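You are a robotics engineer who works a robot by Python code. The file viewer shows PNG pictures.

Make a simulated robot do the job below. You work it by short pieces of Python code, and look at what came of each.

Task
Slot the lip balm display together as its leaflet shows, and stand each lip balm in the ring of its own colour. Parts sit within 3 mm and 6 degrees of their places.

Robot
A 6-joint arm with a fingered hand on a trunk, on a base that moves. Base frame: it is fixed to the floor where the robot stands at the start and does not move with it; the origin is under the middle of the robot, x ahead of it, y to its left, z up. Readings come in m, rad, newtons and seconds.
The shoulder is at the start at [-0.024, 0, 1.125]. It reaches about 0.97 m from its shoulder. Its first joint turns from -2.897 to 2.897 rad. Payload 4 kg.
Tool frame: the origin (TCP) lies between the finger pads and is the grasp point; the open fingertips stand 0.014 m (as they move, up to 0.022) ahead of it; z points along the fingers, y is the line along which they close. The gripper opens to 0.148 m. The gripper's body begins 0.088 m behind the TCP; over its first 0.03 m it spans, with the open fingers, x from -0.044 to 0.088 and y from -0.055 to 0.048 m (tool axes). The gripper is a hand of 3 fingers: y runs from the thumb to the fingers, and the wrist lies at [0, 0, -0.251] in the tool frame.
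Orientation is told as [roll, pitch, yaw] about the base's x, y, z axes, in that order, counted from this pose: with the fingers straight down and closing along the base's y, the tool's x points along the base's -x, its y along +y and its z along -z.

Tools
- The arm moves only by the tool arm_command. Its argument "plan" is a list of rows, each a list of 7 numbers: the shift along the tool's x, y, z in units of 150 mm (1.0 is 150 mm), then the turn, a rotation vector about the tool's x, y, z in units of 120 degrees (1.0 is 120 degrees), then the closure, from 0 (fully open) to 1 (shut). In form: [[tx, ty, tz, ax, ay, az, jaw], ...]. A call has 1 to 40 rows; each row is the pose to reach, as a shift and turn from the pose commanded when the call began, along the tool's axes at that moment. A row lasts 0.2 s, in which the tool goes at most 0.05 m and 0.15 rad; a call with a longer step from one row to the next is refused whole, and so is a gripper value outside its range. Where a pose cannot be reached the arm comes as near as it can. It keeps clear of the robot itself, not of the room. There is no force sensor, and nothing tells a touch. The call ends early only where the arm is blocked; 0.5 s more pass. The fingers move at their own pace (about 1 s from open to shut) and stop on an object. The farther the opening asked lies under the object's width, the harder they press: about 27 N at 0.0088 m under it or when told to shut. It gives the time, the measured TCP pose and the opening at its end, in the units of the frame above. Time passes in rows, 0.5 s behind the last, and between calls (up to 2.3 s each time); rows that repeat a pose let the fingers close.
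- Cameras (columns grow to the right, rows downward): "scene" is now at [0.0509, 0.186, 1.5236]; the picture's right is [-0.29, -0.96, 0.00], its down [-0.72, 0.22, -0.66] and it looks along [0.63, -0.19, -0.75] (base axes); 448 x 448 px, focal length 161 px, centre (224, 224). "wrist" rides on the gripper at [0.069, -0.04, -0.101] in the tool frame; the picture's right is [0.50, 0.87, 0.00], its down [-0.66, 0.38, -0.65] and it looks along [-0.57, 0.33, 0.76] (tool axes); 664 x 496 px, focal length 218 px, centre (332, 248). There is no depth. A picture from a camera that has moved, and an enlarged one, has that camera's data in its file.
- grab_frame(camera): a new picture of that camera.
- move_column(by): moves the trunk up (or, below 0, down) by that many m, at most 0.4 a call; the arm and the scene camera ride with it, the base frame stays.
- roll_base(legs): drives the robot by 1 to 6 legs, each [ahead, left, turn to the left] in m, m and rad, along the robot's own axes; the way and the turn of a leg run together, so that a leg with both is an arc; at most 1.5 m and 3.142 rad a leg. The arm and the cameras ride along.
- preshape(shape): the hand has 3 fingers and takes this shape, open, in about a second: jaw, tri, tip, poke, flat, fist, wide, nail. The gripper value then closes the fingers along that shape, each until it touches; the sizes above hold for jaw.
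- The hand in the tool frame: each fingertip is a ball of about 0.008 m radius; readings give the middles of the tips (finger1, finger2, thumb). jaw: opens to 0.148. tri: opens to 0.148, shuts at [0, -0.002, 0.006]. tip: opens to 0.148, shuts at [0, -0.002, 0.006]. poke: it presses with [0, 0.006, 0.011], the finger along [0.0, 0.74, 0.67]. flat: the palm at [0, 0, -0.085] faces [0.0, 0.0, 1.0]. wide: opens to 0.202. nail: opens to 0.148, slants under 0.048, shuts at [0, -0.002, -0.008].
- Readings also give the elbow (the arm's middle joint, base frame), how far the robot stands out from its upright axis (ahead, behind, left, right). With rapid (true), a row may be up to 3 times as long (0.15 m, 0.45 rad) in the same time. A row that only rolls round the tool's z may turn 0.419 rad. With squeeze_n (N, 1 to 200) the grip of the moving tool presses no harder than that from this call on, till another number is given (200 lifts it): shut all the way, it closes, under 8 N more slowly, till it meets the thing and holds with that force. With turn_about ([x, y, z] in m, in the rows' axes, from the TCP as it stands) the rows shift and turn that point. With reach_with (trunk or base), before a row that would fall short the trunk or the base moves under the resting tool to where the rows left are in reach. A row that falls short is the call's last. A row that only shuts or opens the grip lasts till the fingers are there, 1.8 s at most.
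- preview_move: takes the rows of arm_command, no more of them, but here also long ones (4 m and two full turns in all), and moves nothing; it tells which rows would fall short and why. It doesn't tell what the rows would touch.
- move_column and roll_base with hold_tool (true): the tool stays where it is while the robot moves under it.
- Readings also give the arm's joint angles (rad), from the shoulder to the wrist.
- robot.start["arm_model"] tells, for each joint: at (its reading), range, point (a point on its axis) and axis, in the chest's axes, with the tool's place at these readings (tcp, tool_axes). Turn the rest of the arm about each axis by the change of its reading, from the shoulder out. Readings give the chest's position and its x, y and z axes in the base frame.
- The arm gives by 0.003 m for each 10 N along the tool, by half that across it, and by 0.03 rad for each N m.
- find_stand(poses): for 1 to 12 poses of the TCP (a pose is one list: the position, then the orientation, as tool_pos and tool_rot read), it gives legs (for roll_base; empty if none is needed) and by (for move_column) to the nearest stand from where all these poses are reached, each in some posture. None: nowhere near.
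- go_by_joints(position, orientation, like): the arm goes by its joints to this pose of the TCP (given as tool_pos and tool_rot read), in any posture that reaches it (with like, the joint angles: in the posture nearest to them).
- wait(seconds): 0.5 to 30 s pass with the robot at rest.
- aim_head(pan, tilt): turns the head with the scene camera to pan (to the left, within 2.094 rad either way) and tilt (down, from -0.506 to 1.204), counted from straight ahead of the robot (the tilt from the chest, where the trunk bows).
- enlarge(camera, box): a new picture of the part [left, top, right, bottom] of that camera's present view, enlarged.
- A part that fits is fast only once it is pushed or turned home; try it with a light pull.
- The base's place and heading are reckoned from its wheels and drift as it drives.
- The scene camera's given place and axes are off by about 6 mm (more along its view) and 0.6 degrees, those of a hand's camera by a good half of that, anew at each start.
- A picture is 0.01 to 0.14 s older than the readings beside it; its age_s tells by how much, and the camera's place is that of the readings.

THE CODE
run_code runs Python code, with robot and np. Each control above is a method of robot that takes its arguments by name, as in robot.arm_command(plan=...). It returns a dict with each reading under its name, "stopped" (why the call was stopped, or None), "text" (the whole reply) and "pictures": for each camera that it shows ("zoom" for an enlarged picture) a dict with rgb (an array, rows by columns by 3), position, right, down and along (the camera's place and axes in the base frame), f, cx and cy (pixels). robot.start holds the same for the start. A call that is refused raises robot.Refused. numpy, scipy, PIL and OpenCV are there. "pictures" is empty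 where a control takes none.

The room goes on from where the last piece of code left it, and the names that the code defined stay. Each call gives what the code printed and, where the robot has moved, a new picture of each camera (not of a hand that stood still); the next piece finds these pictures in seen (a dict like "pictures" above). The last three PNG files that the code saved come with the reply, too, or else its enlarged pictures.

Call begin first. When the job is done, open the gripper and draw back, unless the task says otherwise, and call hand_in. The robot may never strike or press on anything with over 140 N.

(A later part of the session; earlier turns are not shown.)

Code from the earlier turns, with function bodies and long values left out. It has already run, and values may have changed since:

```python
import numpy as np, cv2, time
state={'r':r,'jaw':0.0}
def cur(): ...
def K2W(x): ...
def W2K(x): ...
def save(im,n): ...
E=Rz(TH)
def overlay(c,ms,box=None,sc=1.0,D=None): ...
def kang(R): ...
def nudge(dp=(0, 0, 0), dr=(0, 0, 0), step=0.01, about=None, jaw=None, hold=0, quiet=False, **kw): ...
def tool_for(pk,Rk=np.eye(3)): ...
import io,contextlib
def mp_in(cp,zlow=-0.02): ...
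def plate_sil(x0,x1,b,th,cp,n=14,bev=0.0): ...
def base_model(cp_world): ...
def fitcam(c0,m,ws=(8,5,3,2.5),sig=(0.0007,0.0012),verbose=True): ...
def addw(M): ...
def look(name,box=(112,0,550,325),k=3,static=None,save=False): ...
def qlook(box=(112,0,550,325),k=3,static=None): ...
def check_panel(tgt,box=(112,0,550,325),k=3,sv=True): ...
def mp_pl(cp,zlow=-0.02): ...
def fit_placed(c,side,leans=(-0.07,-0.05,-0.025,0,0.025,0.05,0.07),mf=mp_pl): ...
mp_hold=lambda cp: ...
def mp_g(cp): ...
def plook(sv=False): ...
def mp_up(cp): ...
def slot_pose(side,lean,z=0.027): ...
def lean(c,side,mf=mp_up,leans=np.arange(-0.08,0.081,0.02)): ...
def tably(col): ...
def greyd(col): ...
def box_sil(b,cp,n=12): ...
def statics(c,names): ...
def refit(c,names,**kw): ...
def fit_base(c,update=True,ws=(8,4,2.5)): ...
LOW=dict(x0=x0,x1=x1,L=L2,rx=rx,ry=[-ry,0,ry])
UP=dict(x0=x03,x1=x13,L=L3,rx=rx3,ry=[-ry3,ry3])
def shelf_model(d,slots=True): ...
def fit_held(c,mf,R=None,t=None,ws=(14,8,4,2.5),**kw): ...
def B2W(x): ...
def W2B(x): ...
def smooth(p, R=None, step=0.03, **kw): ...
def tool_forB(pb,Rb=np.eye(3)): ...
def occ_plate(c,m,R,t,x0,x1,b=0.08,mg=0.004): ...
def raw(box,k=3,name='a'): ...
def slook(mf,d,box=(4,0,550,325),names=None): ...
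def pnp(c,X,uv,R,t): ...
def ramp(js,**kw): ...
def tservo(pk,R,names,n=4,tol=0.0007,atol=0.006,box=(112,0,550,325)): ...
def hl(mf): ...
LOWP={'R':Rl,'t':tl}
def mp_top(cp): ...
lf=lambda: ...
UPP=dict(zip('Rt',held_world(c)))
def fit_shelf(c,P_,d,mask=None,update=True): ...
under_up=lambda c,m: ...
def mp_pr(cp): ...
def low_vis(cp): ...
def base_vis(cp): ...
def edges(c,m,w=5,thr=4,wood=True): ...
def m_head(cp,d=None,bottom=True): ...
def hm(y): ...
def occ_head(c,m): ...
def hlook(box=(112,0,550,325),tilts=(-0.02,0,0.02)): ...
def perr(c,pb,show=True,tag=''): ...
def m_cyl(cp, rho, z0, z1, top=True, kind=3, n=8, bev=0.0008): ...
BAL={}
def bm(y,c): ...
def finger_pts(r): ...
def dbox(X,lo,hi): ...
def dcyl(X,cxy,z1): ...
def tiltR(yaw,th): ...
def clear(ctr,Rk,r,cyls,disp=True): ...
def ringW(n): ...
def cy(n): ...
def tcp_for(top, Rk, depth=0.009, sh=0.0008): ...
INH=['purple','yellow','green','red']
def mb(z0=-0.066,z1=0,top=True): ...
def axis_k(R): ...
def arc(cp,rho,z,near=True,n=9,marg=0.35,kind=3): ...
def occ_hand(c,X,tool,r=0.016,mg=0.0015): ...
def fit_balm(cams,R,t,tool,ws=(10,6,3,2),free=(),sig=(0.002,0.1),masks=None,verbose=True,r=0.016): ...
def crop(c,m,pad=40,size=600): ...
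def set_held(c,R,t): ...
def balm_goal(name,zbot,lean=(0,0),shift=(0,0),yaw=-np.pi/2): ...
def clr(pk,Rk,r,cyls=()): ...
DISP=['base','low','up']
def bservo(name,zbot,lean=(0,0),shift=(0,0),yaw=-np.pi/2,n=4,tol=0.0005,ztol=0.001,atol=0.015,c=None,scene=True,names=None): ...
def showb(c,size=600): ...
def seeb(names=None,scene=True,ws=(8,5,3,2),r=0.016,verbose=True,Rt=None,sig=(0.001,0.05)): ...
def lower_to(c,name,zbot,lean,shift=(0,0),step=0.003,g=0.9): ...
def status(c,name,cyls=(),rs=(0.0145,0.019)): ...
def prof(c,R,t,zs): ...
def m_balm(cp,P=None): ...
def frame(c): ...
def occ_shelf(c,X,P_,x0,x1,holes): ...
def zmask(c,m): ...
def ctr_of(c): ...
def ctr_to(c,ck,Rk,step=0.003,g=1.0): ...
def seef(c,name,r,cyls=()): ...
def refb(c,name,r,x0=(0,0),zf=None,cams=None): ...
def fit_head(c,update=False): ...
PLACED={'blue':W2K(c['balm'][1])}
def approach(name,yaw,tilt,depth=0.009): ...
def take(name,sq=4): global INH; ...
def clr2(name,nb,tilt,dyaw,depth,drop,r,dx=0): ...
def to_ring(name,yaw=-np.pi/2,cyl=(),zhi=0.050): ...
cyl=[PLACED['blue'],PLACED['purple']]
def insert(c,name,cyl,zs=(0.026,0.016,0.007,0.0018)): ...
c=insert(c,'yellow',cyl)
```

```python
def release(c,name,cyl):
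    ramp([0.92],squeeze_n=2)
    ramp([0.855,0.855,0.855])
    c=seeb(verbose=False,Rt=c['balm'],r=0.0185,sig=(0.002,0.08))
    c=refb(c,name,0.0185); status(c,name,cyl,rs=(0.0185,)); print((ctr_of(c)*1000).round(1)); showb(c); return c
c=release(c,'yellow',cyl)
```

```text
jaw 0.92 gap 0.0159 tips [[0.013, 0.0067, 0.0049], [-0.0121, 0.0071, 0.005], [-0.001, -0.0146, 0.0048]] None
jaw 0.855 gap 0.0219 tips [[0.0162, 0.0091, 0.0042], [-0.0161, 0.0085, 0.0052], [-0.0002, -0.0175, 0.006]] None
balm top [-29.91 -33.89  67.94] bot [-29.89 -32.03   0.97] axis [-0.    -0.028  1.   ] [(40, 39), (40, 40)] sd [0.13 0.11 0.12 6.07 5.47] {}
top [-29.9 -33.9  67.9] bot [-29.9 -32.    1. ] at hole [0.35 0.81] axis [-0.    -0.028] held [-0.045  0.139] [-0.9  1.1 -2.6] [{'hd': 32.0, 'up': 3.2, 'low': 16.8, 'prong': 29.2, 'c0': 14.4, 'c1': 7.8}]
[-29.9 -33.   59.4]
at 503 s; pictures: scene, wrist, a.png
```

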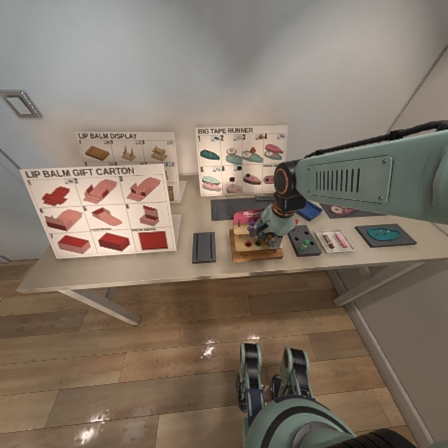

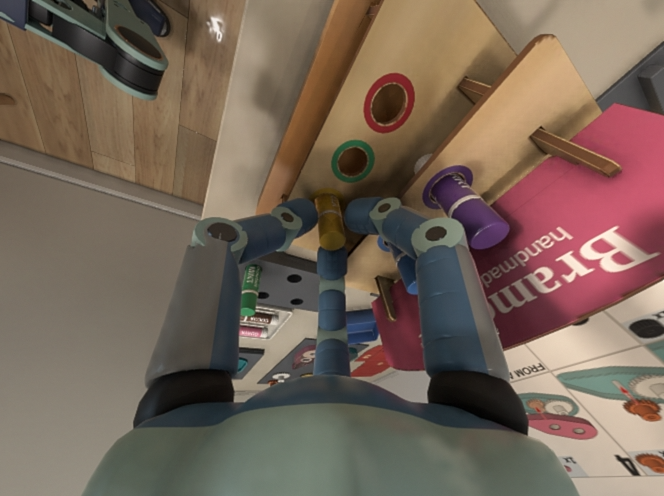

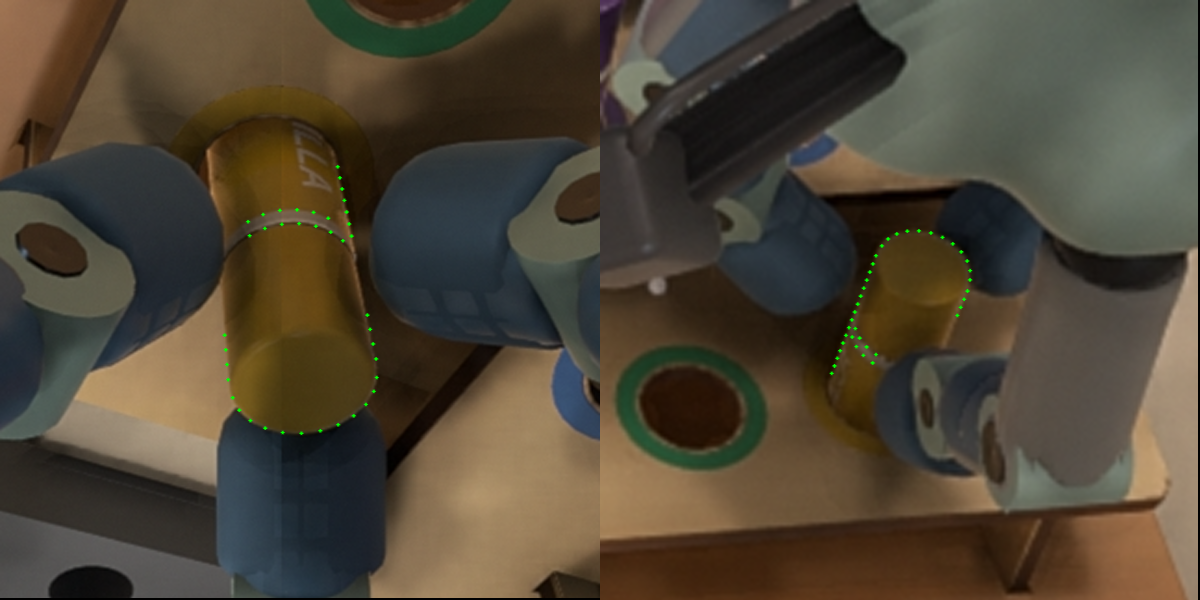

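```python
def leave(c,names):
    nudge([0,0,0.012],step=0.004,quiet=True)
    nudge([-0.002,0,0.016],step=0.005,quiet=True)
    smooth(K2W([-0.045,W2K(cur()[0])[1]*0.5,0.165]),step=0.02)
    c=seeb(verbose=False,Rt=c['balm'],r=0.019); mm=[]
    for n in names:
        c=refb(c,n,0.019); PLACED[n]=W2K(c['balm'][1]); mm.append(c['mms'][0])
    cb=frame(c); mh=fit_head(cb)
    save(overlay(c,[c['mm'],np.vstack(mm),mh]),'b'); return c
c=leave(c,['blue','purple','yellow'])
c=approach('green',-np.pi/2,0.17,depth=0.0075)
```

```text
-> kit [-42.9 -15.9 164.7] [ 0.097 -0.13  -1.568] gap 0.0216 stopped None
balm top [ 12.34 -19.06  98.9 ] bot [ 12.97 -18.5   31.91] axis [-0.009 -0.008  1.   ] [(31, 28), (43, 41)] sd [0.18 0.1  0.23 3.69 3.57] {}
balm top [12.32 20.7  98.63] bot [12.88 20.49 31.64] axis [-0.008  0.003  1.   ] [(62, 54), (66, 65)] sd [0.13 0.04 0.17 1.85 2.49] {}
balm top [-30.36 -33.5   67.92] bot [-29.24 -33.75   0.93] axis [-0.017  0.004  1.   ] [(61, 48), (51, 49)] sd [0.15 0.1  0.17 5.3  5.34] {}
cam (65, 62, array([ 0. ,  0.4,  0.7, -0.2,  1.1, -1.1]))
shelf [22.96 -0.64 30.5 ] [-0.6 -2.3  0.3] 122
shelf [35.78 -0.38 60.65] [ 1.5  0.9 -3.1] 95
header [35.54 -0.59 71.26] up [-0.0041 -0.0009  1.    ] moved [ 0.34 -0.35  0.27] 76
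{'hd': 56.5, 'up': 39.6, 'low': 50.6, 'prong': 61.0, 'c0': 8.6, 'c1': 69.0}
-> kit [ -33.2 -122.   171.3] [ 0.129 -0.134 -1.568] gap 0.0216 stopped None
-> kit [ -47.3 -159.5   89.4] [ 0.137 -0.136 -1.565] gap 0.0355 stopped None
0 err [ 2.24  2.09 12.42] [ 2.  -5.5  0.3] (85, 78)
1 err [-0.17  0.35  0.37] [ 0.9 -4.9 -0.2] (85, 82)
-> kit [ -47.6 -160.4   51.9] [ 0.132 -0.13  -1.567] gap 0.0355 stopped None
0 err [0.11 0.5  0.71] [1.  3.4 0.5] (74, 61)
1 err [-0.03 -0.5  -0.15] [0.9 4.2 0.2] (77, 67)
at 515 s; pictures: scene, wrist, b.png, a.png
```

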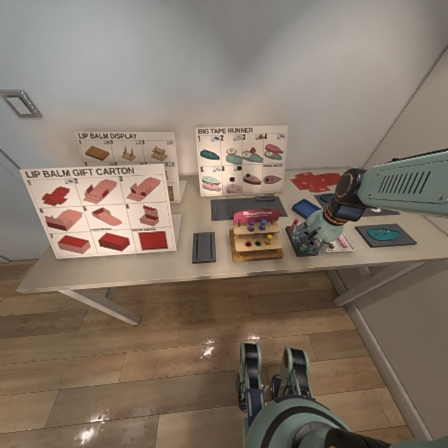

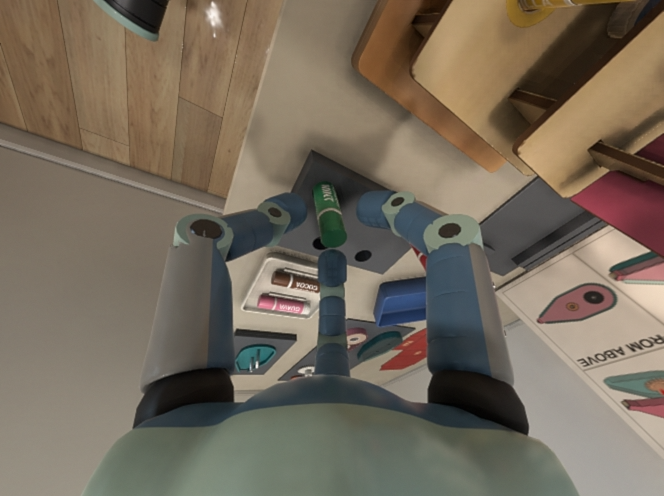

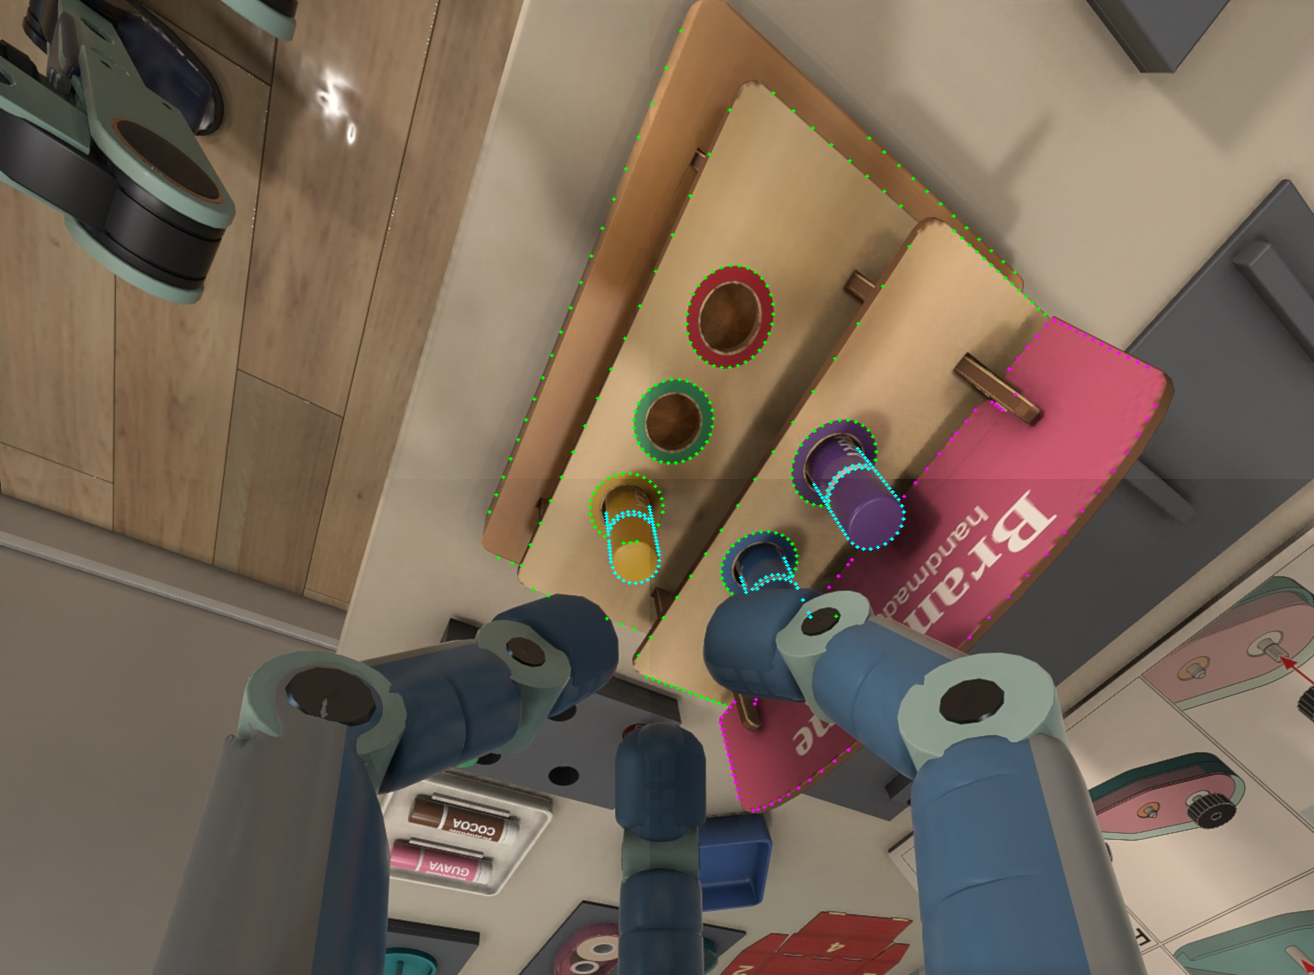

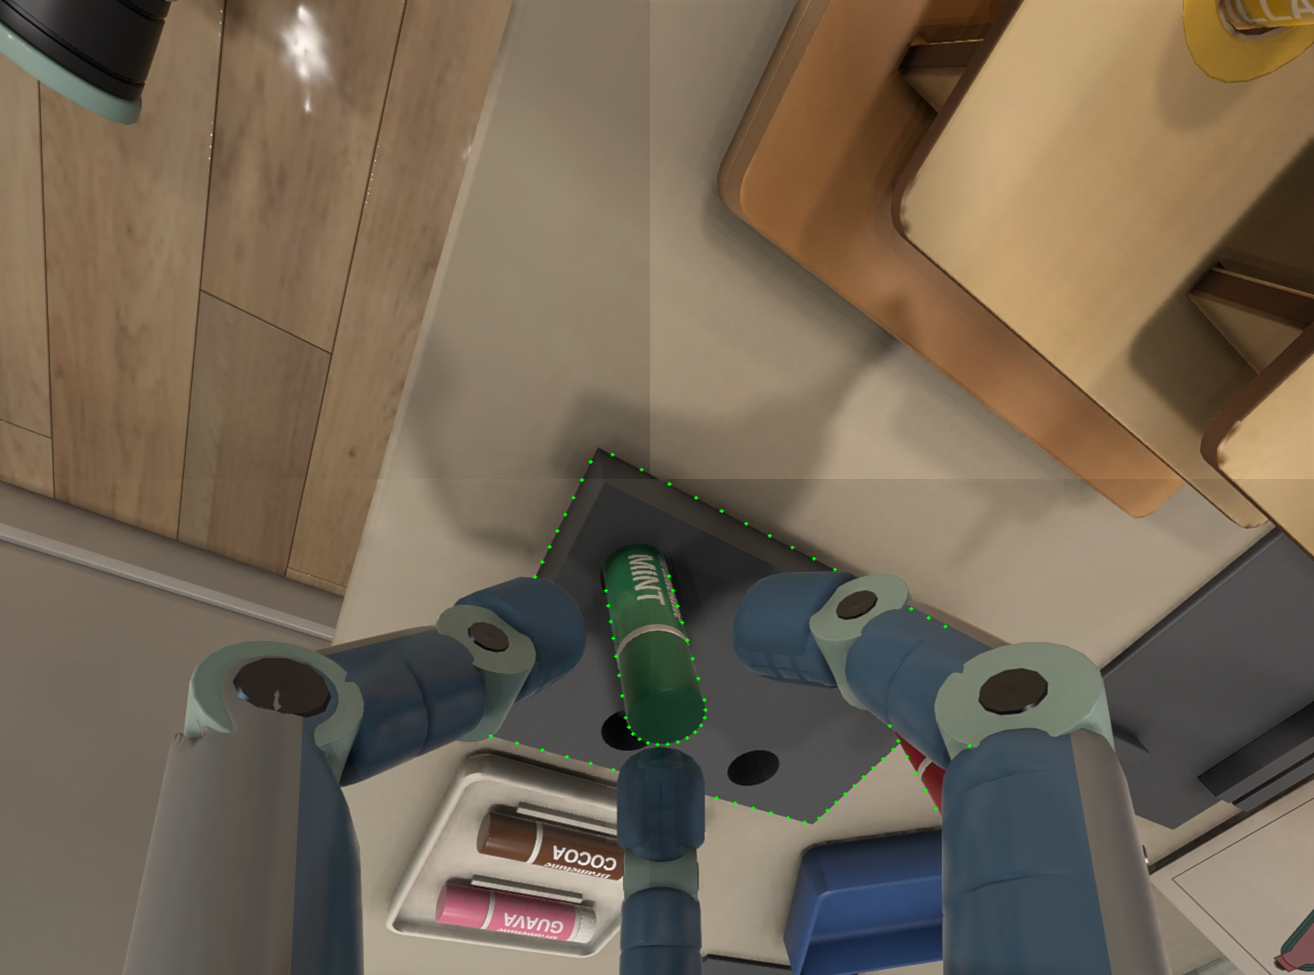

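```python
c=take('green')
```

```text
jaw 0.92 gap 0.0164 tips [[0.0113, 0.0073, 0.0049], [-0.0132, 0.0069, 0.0045], [0.0004, -0.0146, 0.0056]] None
balm top [ -49.24 -162.06   52.26] bot [ -46.76 -162.09  -14.7 ] axis [-0.037  0.     0.999] [(42, 34)] sd [ 0.31  0.28  0.32 10.63  7.94] {}
   in tool top [-0.61  0.1  -2.11] axis [ 0.001  0.128 -0.992]
balm top [ -49.24 -162.12   73.96] bot [ -44.66 -162.2     7.12] axis [-0.068  0.001  0.998] [(63, 48)] sd [0.15 0.12 0.2  1.51 1.4 ] {}
   in tool top [-0.77 -0.16 -2.03] axis [ 0.001  0.099 -0.995]
-> kit [ -48.  -162.1  154.4] [ 0.133 -0.131 -1.567] gap 0.0165 stopped None
balm top [ -47.66 -163.55  155.77] bot [ -45.11 -161.09   88.86] axis [-0.038 -0.037  0.999] [(64, 52)] sd [0.15 0.12 0.2  1.55 1.42] {}
   in tool top [-1.42  0.67 -2.07] axis [-0.037  0.129 -0.991]
at 522 s; pictures: scene, wrist, a.png
```

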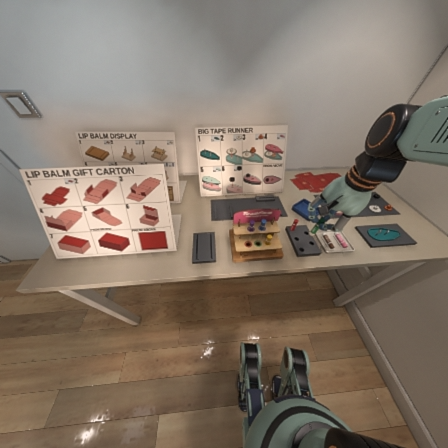

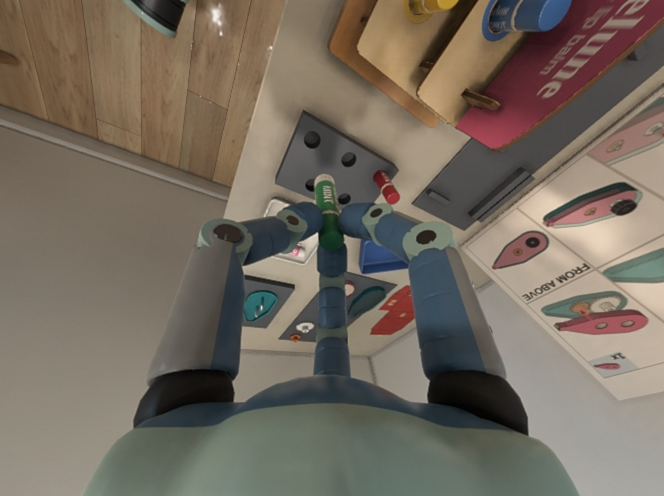

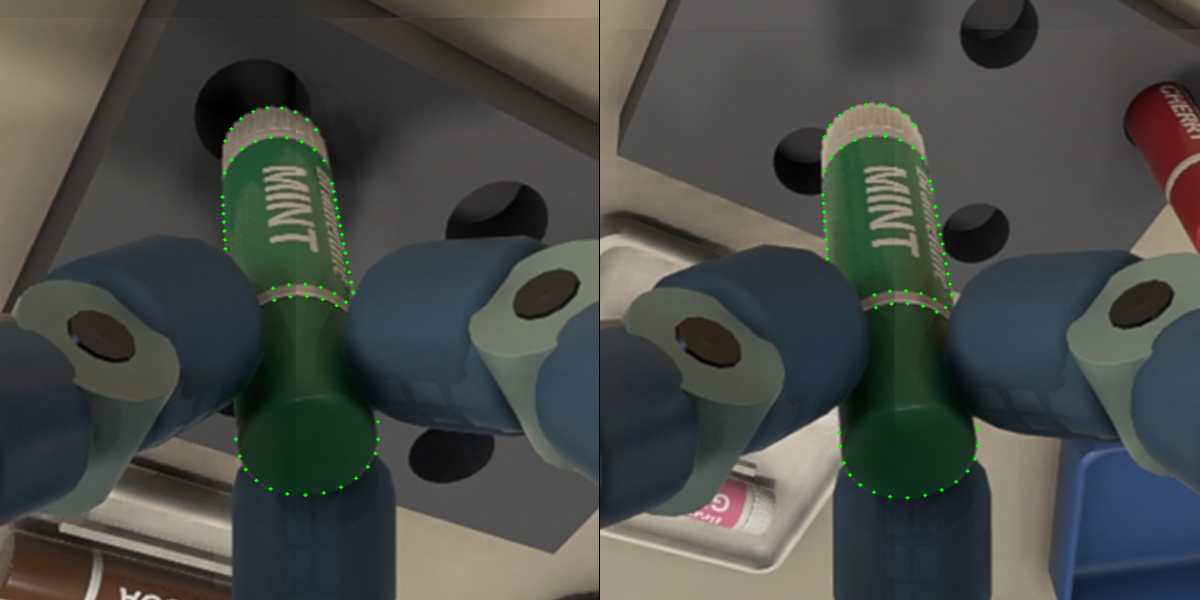

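```python
cyl=[PLACED['blue'],PLACED['purple'],PLACED['yellow']]
c=to_ring('green',yaw=-np.pi/2+0.06,cyl=cyl)
```

```text
at seat {'hd': 30.2, 'up': 4.1, 'low': 17.9, 'prong': 30.9, 'c0': 8.4, 'c1': 14.3, 'c2': 3.6} {'hd': 28.8, 'up': 2.5, 'low': 17.4, 'prong': 29.2, 'c0': 8.2, 'c1': 14.1, 'c2': 2.5}
-> kit [ -39.5 -110.5  153.6] [ 0.073 -0.129 -1.504] gap 0.0165 stopped None
-> kit [-36.2   3.7 155.6] [ 0.078 -0.128 -1.504] gap 0.016 stopped None
-> kit [-31.7  -0.6 114.9] [ 0.076 -0.126 -1.504] gap 0.0159 stopped None
balm top [-33.03   0.45 116.54] bot [-31.88  -2.    49.6 ] axis [-0.017  0.036  0.999] [(63, 56), (54, 54)] sd [0.09 0.07 0.11 1.12 1.  ] {}
   in tool top [-0.93  0.33 -2.01] axis [ 0.002  0.117 -0.993]
   cam (190, 125, array([-0.6, -0. ,  0.6, -1.1, -1.4,  1.3]))
0 bot [-31.9  -2.   49.6] err [-1.5  -2.49] 7.6 axis [-0.017  0.036] ang [-36. -17.  -1.] held [0.002 0.117] (190, 125)
1 bot [-30.5   0.2  42.3] err [-0.1  -0.26] 0.31 axis [-0.003  0.011] ang [-11.  -3.   0.] held [0.005 0.116] (180, 113)
0 bot [-30.5   0.2  42.3] err [-0.1  -0.26] 8.81 axis [-0.003  0.011] ang [-11.  -3.   0.] held [0.005 0.116] (180, 113)
1 bot [-30.5   0.3  33.6] err [-0.09 -0.24] 0.07 axis [-0.003  0.011] ang [-11.  -3.   0.] held [0.005 0.115] (177, 114)
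top [-30.7   1.  100.6] bot [-30.5   0.3  33.6] at hole [-0.07 -0.3 ] axis [-0.003  0.011] held [0.005 0.115] [-0.6  0.2 -2.4] [{'hd': 30.6, 'up': 25.9, 'low': 50.4, 'prong': 46.1, 'c0': 15.1, 'c1': 17.1, 'c2': 21.0}, {'hd': 29.1, 'up': 25.3, 'low': 49.9, 'prong': 44.0, 'c0': 13.1, 'c1': 15.5, 'c2': 20.1}]
at 530 s; pictures: scene, wrist, a.png
```

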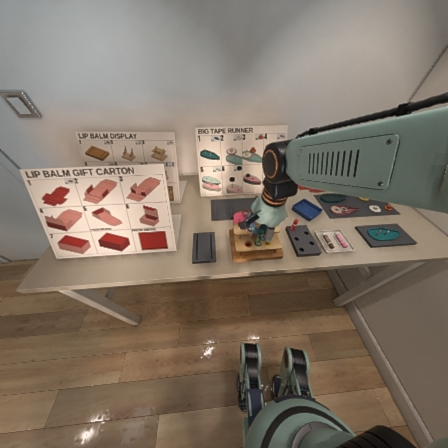

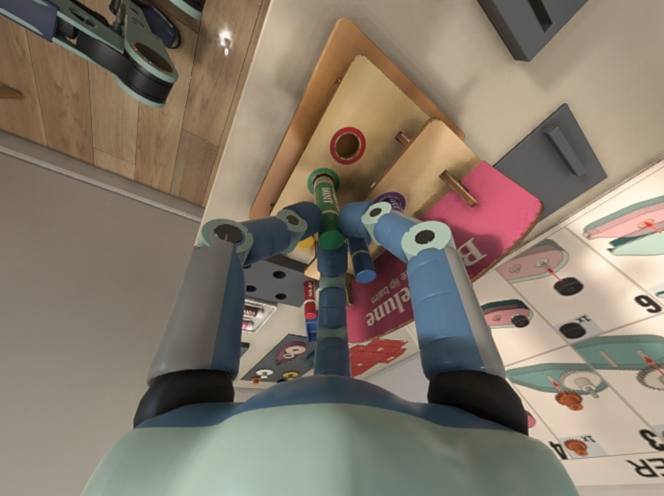

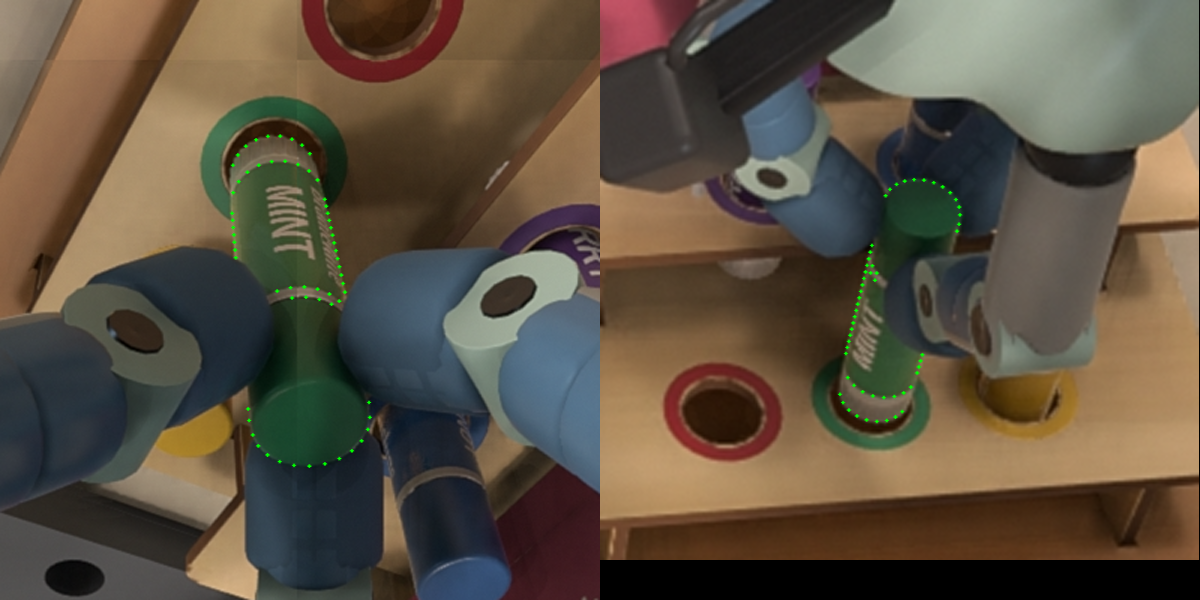

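```python
c2=refit(c,['low']); S2=fitcam(c['S'],statics(c['S'],['low']),ws=(3,2.5))
R,t,mms,P=fit_balm([c2,S2],*c['balm'],c2['tool'],ws=(4,3,2),masks=zmask)
e=W2K(t-R[:,2]*0.067)-W2K(ringW('green')); print((e*1000).round(2))
if np.hypot(e[0],e[1])<0.0007:
    c=insert(c,'green',cyl,zs=(0.026,0.016,0.008,0.0028))
```

```text
camfit n 89 inl 85 med 0.31 d [-0.09  0.1  -1.02  0.17 -0.05  0.19]
camfit n 121 inl 119 med 0.11 d [-0.1   0.   -0.14 -0.02 -0.05  0.19]
balm top [-31.02   1.26 101.05] bot [-30.89   0.62  34.06] axis [-0.002  0.01   1.   ] [(63, 50), (57, 56)] sd [0.11 0.07 0.13 1.14 1.22] {}
[-0.51  0.12  3.48]
top [-30.3   0.1  93.2] bot [-29.8  -0.6  26.2] at hole [ 0.54 -1.05] axis [-0.006  0.009] held [0.004 0.113] [-0.6  0.2 -2.4] [{'hd': 29.0, 'up': 18.9, 'low': 43.0, 'prong': 40.8, 'c0': 12.3, 'c1': 14.9, 'c2': 14.5}, {'hd': 27.7, 'up': 18.3, 'low': 42.6, 'prong': 39.2, 'c0': 11.2, 'c1': 14.0, 'c2': 13.6}]
top [-30.3  -0.3  83.6] bot [-30.9   0.5  16.6] at hole [-0.42 -0.11] axis [ 0.01  -0.013] held [-0.019  0.128] [-0.9  0.3 -2.4] [{'hd': 29.2, 'up': 11.0, 'low': 33.4, 'prong': 35.6, 'c0': 10.2, 'c1': 13.6, 'c2': 8.2}, {'hd': 27.8, 'up': 10.0, 'low': 33.0, 'prong': 34.2, 'c0': 9.4, 'c1': 13.0, 'c2': 6.9}]
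top [-30.6   0.1  76.1] bot [-30.7   2.6   9.1] at hole [-0.31  1.41] axis [ 0.002 -0.038] held [-0.045  0.118] [-1.4  0.4 -1.9] [{'hd': 29.7, 'up': 6.8, 'low': 26.4, 'prong': 32.6, 'c0': 9.2, 'c1': 13.7, 'c2': 6.0}, {'hd': 28.3, 'up': 5.3, 'low': 26.0, 'prong': 31.2, 'c0': 8.8, 'c1': 13.5, 'c2': 4.6}]
top [-31.1   0.5  70.1] bot [-30.5   3.3   3.2] at hole [-0.33  1.75] axis [-0.01  -0.041] held [-0.045  0.104] [-1.6  0.3 -1.6] [{'hd': 30.1, 'up': 5.2, 'low': 20.7, 'prong': 30.7, 'c0': 8.9, 'c1': 14.3, 'c2': 4.1}, {'hd': 28.6, 'up': 3.3, 'low': 20.3, 'prong': 29.0, 'c0': 8.5, 'c1': 14.1, 'c2': 3.0}]
at 535 s; pictures: scene, wrist, a.png
```

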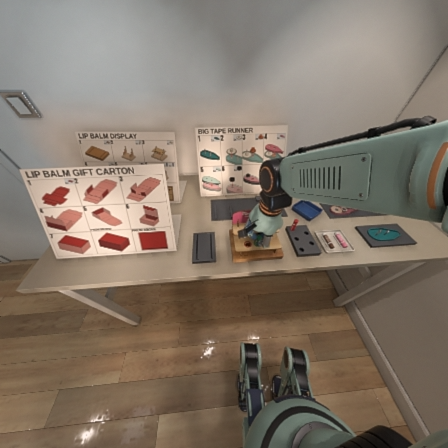

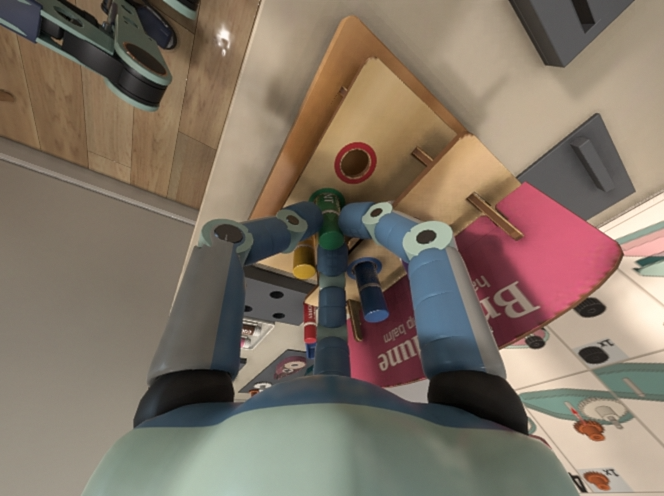

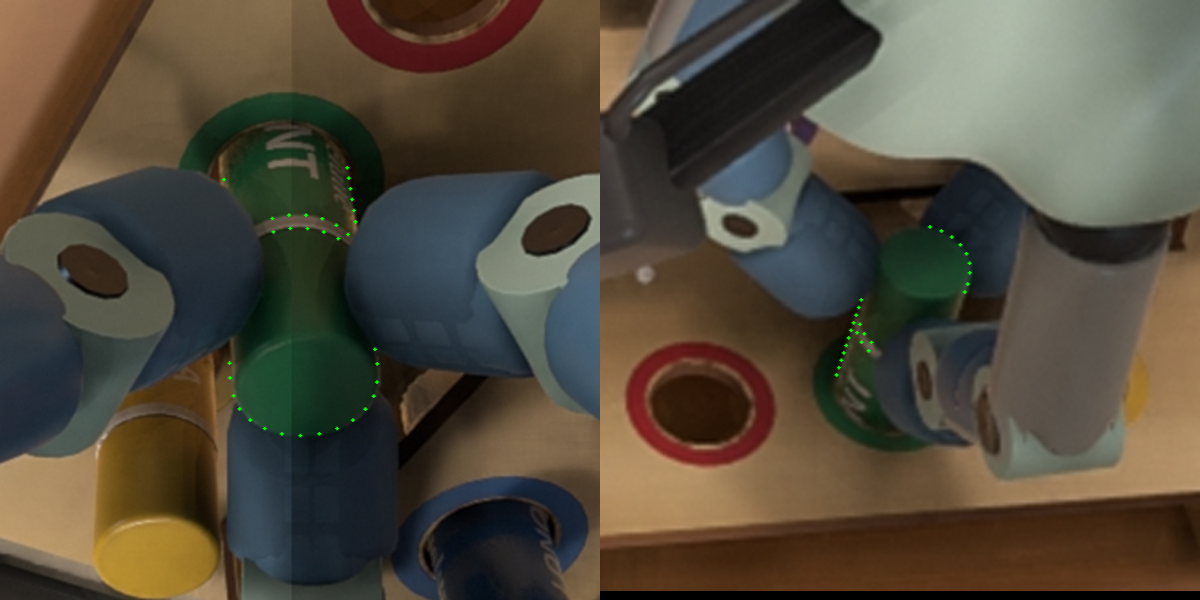

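```python
cb=frame(c); sb=frame(c['S'])
c2=refit(c,['low']); S2=fitcam(c['S'],statics(c['S'],['low']),ws=(3,2.5))
R,t,mms,P=fit_balm([c2,S2],*c['balm'],c2['tool'],ws=(4,3,2),masks=zmask)
R,t,mms,P=fit_balm([cb,sb],*c['balm'],cb['tool'],ws=(4,3,2),masks=zmask)
print(state['r']['fingertips'])
save(overlay(cb,[statics(cb,DISP)],box=(330,0,1200,800),sc=1.3),'a')
```

```text
cam (56, 55, array([ 0.9, -0.5,  1.4,  0.6,  0.7,  0.3]))
shelf [23.15  0.92 30.76] [0.1 0.1 0.4] 77
shelf [36.11  2.24 60.94] [ 1.5  1.9 -2.5] 56
cam (28, 28, array([-0.5, -0. ,  0.1,  0.1, -0.9,  0.2]))
shelf [22.57  1.23 30.61] [ 0.  -0.9  1.7] 100
shelf [35.21  2.54 60.79] [ 0.1  1.9 -4.8] 24
camfit n 76 inl 74 med 0.27 d [-0.08 -0.42  1.6   0.08 -0.1  -0.01]
camfit n 100 inl 98 med 0.1 d [ 0.    0.   -0.04  0.    0.04  0.15]
balm top [-30.64   0.17  69.13] bot [-30.69   3.13   2.2 ] axis [ 0.001 -0.044  0.999] [(31, 27), (29, 29)] sd [0.17 0.14 0.17 7.28 6.34] {}
balm top [-30.43   1.28  69.61] bot [-28.93   3.41   2.66] axis [-0.022 -0.032  0.999] [(30, 26), (24, 22)] sd [0.21 0.16 0.2  7.99 6.59] {}
[[0.0107, 0.0069, 0.0051], [-0.0142, 0.0077, 0.0057], [0.0004, -0.0146, 0.0056]]
at 535 s; pictures: a.png
```

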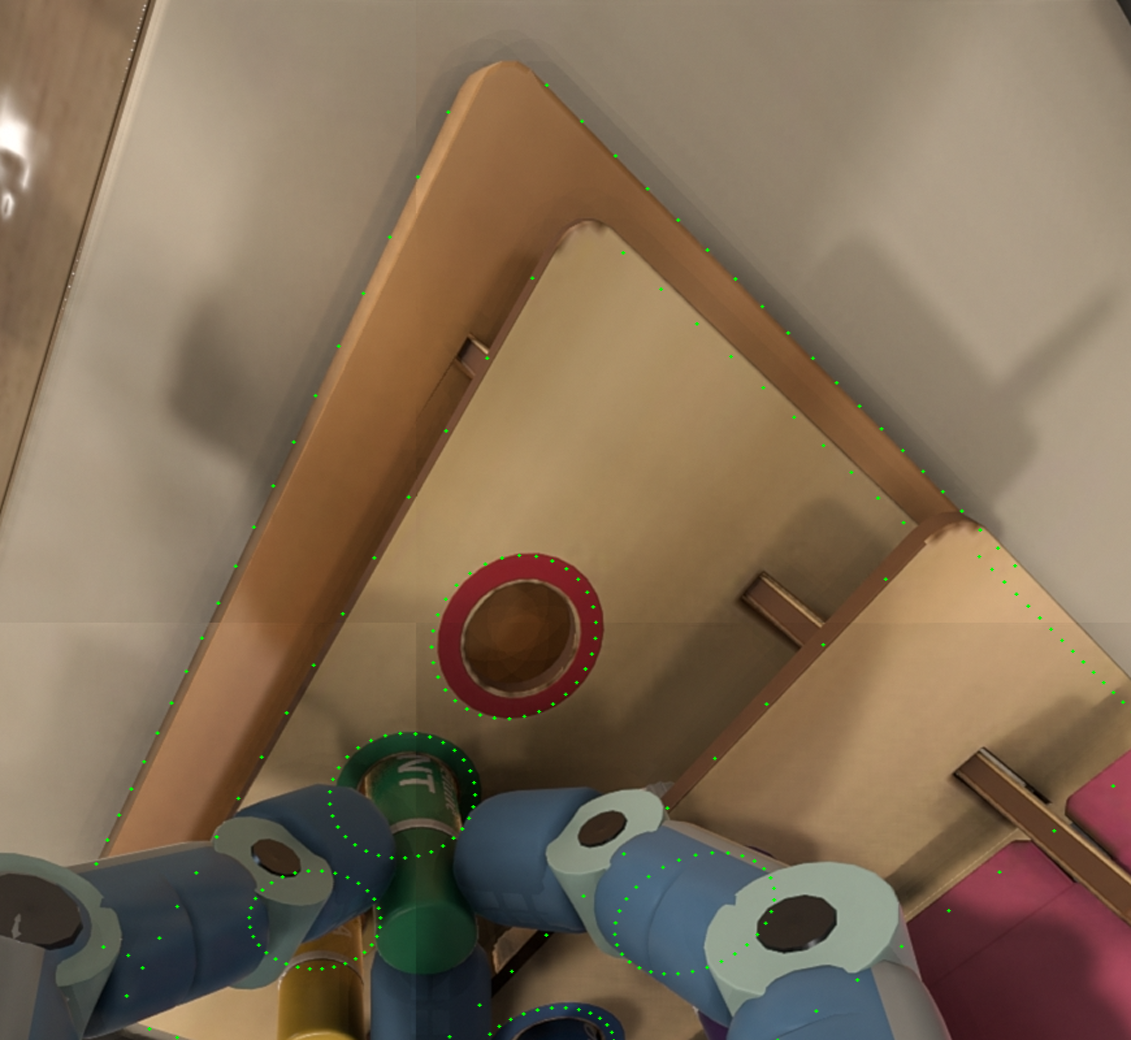

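```python
def see2(name,Rt=None,r=0.016,verbose=True):
    # camera from the fixed things only; shelves and balm measured against it
    c=seeb(verbose=False,Rt=Rt,r=r,names=['base','ph','bh'])
    with contextlib.redirect_stdout(io.StringIO()): sb=refit(c['S'],['base'])
    sb['scene']=True; c['S']=sb
    fit_shelf(c,LOWP,LOW,under_up,update=False); fit_shelf(c,UPP,UP,update=False); fit_shelf(sb,LOWP,LOW,under_up,update=False)
    R,t,mms,P=fit_balm([c,sb],*c['balm'],c['tool'],ws=(4,3,2),masks=zmask,r=r); c['balm']=(R,t); c['mms']=mms; set_held(c,R,t); return c
nudge([-0.0003,-0.0009,0],[-0.022,0,0],step=0.001,hold=2,quiet=True)
c=see2('green'); showb(c)
```

```text
shelf [23.16 -0.28 30.7 ] [ 0.2 -0.2  1.4] 78
shelf [36.11 -0.03 60.9 ] [ 0.1  2.1 -2.7] 54
shelf [22.63  0.12 30.62] [-0.2 -0.9  1.8] 102
balm top [-31.56   0.33  69.87] bot [-29.92   1.71   2.91] axis [-0.024 -0.021  0.999] [(30, 27), (26, 24)] sd [0.2  0.15 0.19 7.83 6.75] {}
   in tool top [-0.83 -0.32 -2.7 ] axis [-0.04   0.088 -0.995]
at 536 s; pictures: scene, wrist, a.png
```

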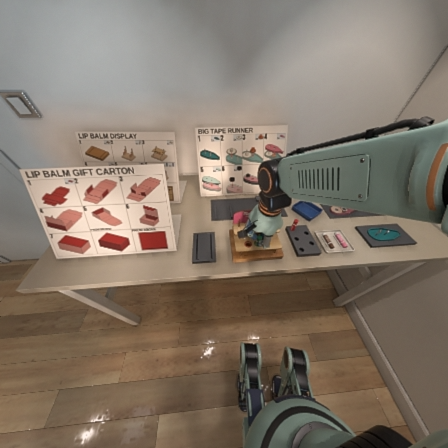

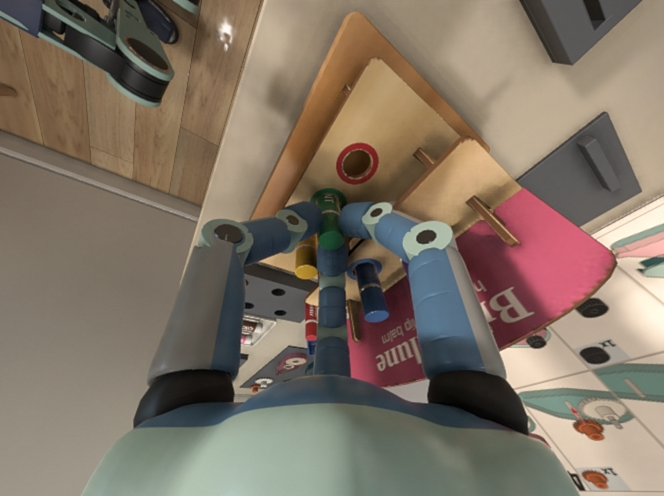

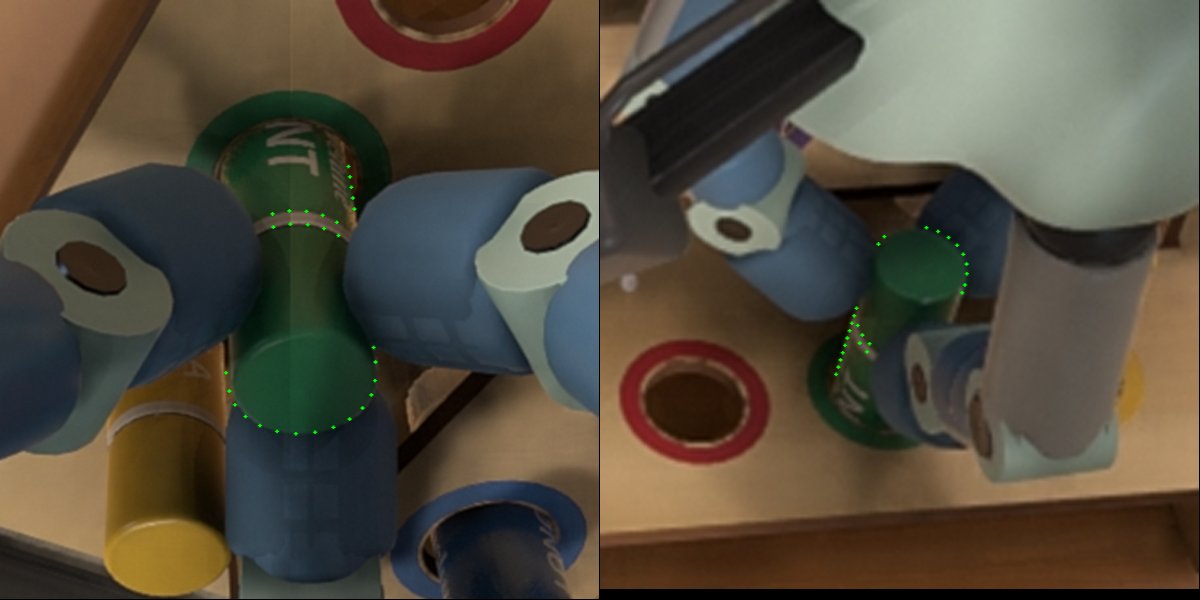

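```python
nudge([0.0002,-0.0004,-0.0013],step=0.001,hold=2,quiet=True)
c=see2('green')
c=release(c,'green',cyl)
```

```text
shelf [23.12 -0.41 30.73] [-0.5 -0.1  0.4] 77
shelf [36.1  -0.19 60.91] [ 0.8  2.3 -2.5] 55
shelf [22.59 -0.   30.6 ] [ 0.3 -1.   2.3] 101
balm top [-31.71   0.58  69.1 ] bot [-29.25   1.1    2.15] axis [-0.037 -0.008  0.999] [(29, 26), (25, 25)] sd [0.18 0.14 0.18 7.34 6.1 ] {}
   in tool top [-0.61 -0.44 -2.84] axis [-0.027  0.076 -0.997]
jaw 0.92 gap 0.0176 tips [[0.0124, 0.0072, 0.0051], [-0.0121, 0.0084, 0.0056], [-0.0003, -0.0162, 0.0045]] None
jaw 0.855 gap 0.0227 tips [[0.0158, 0.0088, 0.0053], [-0.0154, 0.0093, 0.005], [-0.0002, -0.0182, 0.0049]] None
balm top [-31.     0.05  67.77] bot [-31.19   0.87   0.78] axis [ 0.003 -0.012  1.   ] [(43, 42), (37, 37)] sd [0.12 0.09 0.11 5.28 5.31] {}
top [-31.    0.1  67.8] bot [-31.2   0.9   0.8] at hole [-0.73  0.04] axis [ 0.003 -0.012] held [-0.032  0.113] [-1.4  0.6 -2.1] [{'hd': 29.0, 'up': 3.3, 'low': 17.7, 'prong': 28.7, 'c0': 8.8, 'c1': 14.3, 'c2': 1.9}]
[-30.9   1.4  59.8]
at 539 s; pictures: scene, wrist, a.png
```

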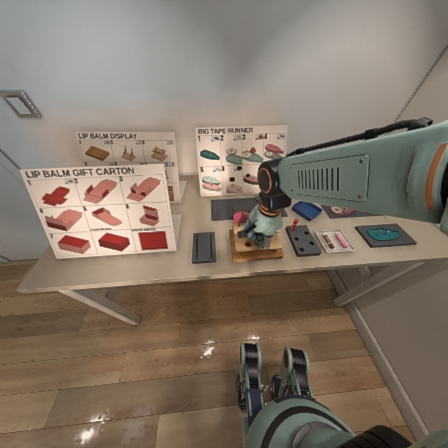

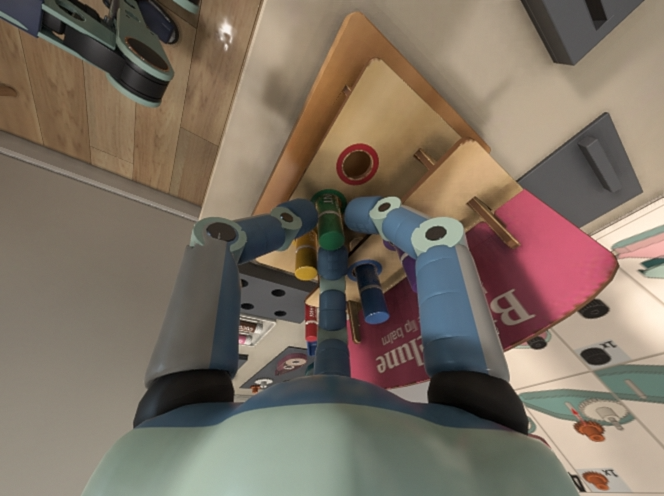

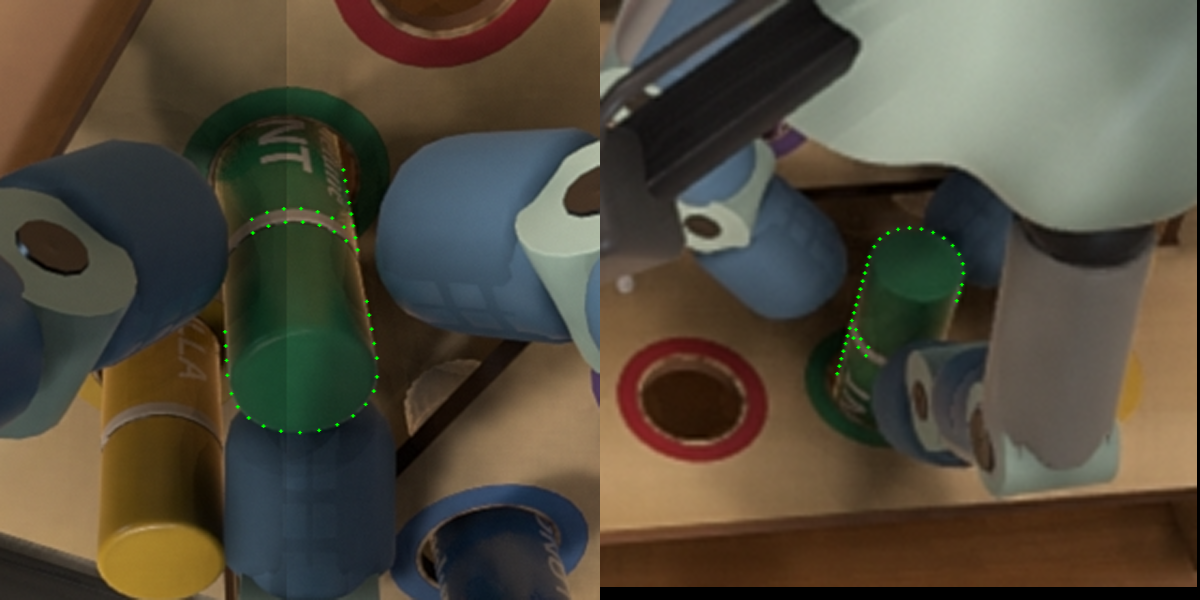

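```python
c=leave(c,['blue','purple','yellow','green'])
for yw in (-0.3,-0.15,0,0.3,0.6):
    Rk=tiltR(-np.pi/2+yw,0.15); print(yw,clr(tcp_for(BAL['red'],Rk,0.0075,0),Rk,0.026,[BAL[n] for n in INH]))
```

```text
-> kit [-44.1   1.9 166.7] [ 0.076 -0.106 -1.507] gap 0.0224 stopped None
balm top [ 12.6  -18.91  98.48] bot [ 12.11 -18.76  31.48] axis [ 0.007 -0.002  1.   ] [(0, 0), (44, 44)] sd [0.28 0.11 0.27 3.66 3.28] {}
balm top [12.51 21.05 98.7 ] bot [12.52 20.75 31.71] axis [-0.     0.005  1.   ] [(55, 46), (68, 68)] sd [0.14 0.05 0.19 2.3  2.65] {}
balm top [-29.57 -33.71  67.57] bot [-29.43 -33.73   0.57] axis [-0.002  0.     1.   ] [(55, 41), (53, 51)] sd [0.14 0.1  0.17 5.63 5.26] {}
balm top [-31.04  -0.06  67.59] bot [-30.77   0.43   0.59] axis [-0.004 -0.007  1.   ] [(61, 51), (55, 55)] sd [0.11 0.07 0.16 3.94 4.48] {}
cam (70, 60, array([ 0.1,  0.3,  0.3,  0.3,  0.9, -0.4]))
shelf [22.94 -0.21 30.51] [-0.7 -2.2  2.1] 105
shelf [35.78  0.08 60.68] [ 0.6  1.1 -1.7] 83
header [35.7  -0.12 70.89] up [-0.0008  0.001   1.    ] moved [ 0.5   0.12 -0.09] 69
-0.3 {'hd': 43.3, 'up': 46.9, 'low': 56.1, 'prong': 57.5, 'c0': 8.7}
-0.15 {'hd': 38.0, 'up': 41.6, 'low': 53.0, 'prong': 49.9, 'c0': 8.7}
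0 {'hd': 32.4, 'up': 37.0, 'low': 50.6, 'prong': 43.2, 'c0': 8.7}
0.3 {'hd': 19.7, 'up': 31.6, 'low': 47.9, 'prong': 34.2, 'c0': 8.7}
0.6 {'hd': 16.0, 'up': 32.0, 'low': 47.7, 'prong': 34.0, 'c0': 8.7}
at 543 s; pictures: scene, wrist, b.png
```

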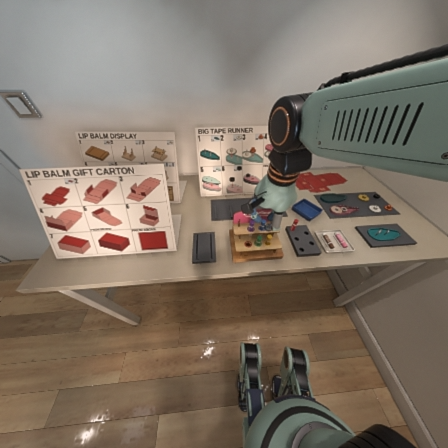

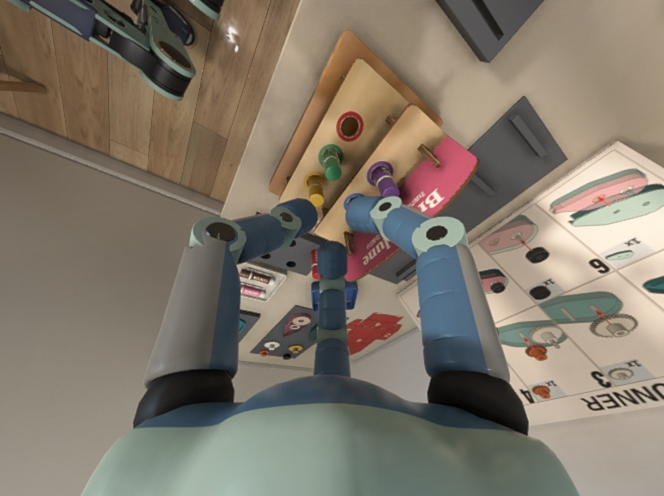

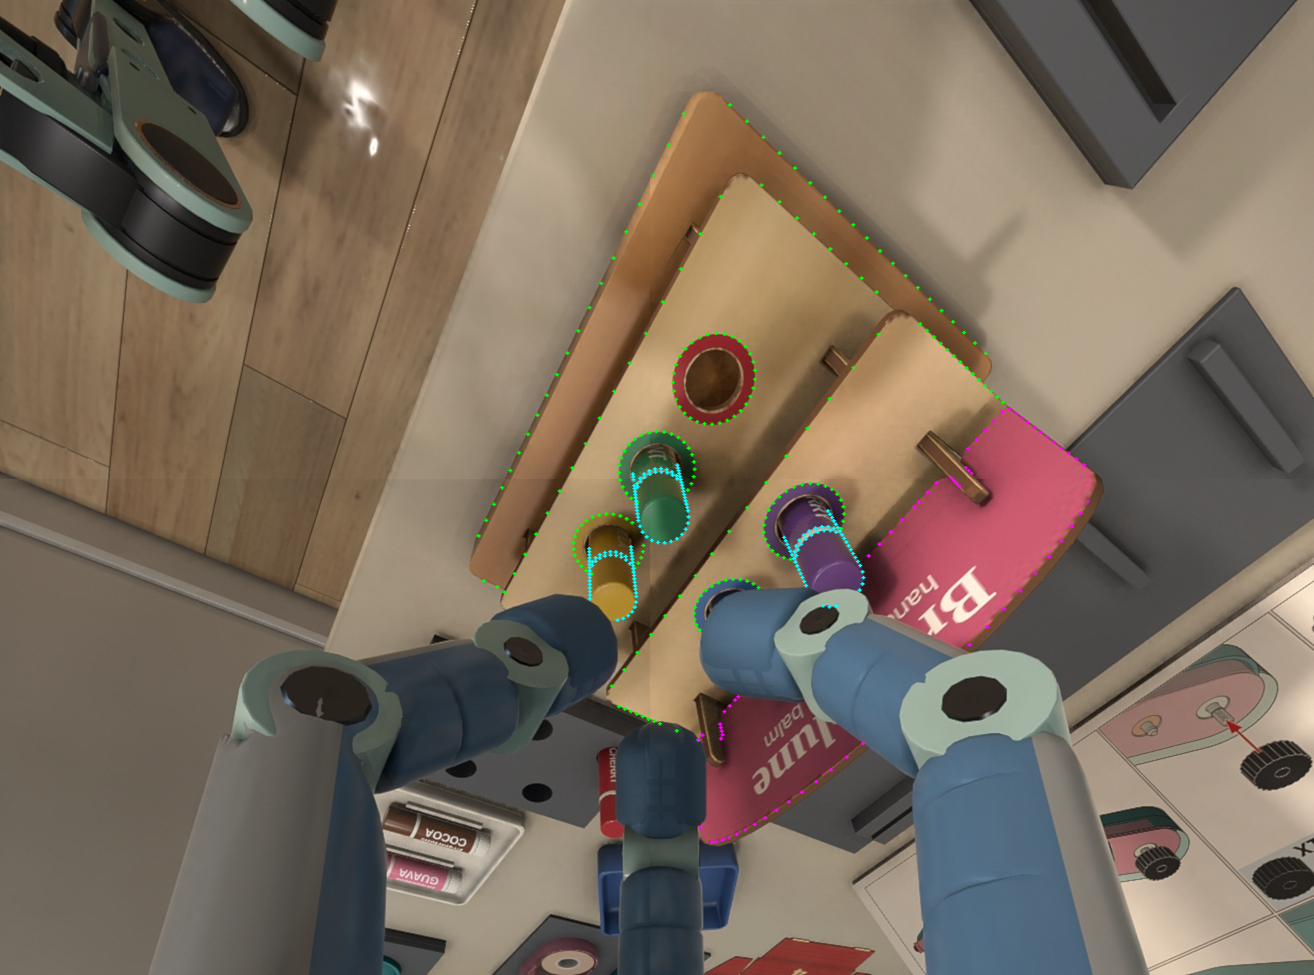

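```python
c=approach('red',-np.pi/2+0.12,0.15,depth=0.0075)
```

```text
{'hd': 26.9, 'up': 34.1, 'low': 49.2, 'prong': 38.7, 'c0': 8.7}
-> kit [ -30.4 -121.6  167.7] [ 0.117 -0.102 -1.452] gap 0.0224 stopped None
-> kit [  47.2 -160.8   91.3] [ 0.124 -0.113 -1.45 ] gap 0.0347 stopped None
0 err [-0.26  1.21 14.43] [-1.5 -4.8 -1.1] (78, 72)
1 err [-0.31  0.27  0.27] [-1.3 -3.5 -1.2] (80, 75)
-> kit [  46.9 -161.7   49.9] [ 0.123 -0.114 -1.45 ] gap 0.0347 stopped None
0 err [-0.18  0.44 -0.26] [-2.2 -4.  -1.4] (73, 64)
at 551 s; pictures: scene, wrist, a.png
```

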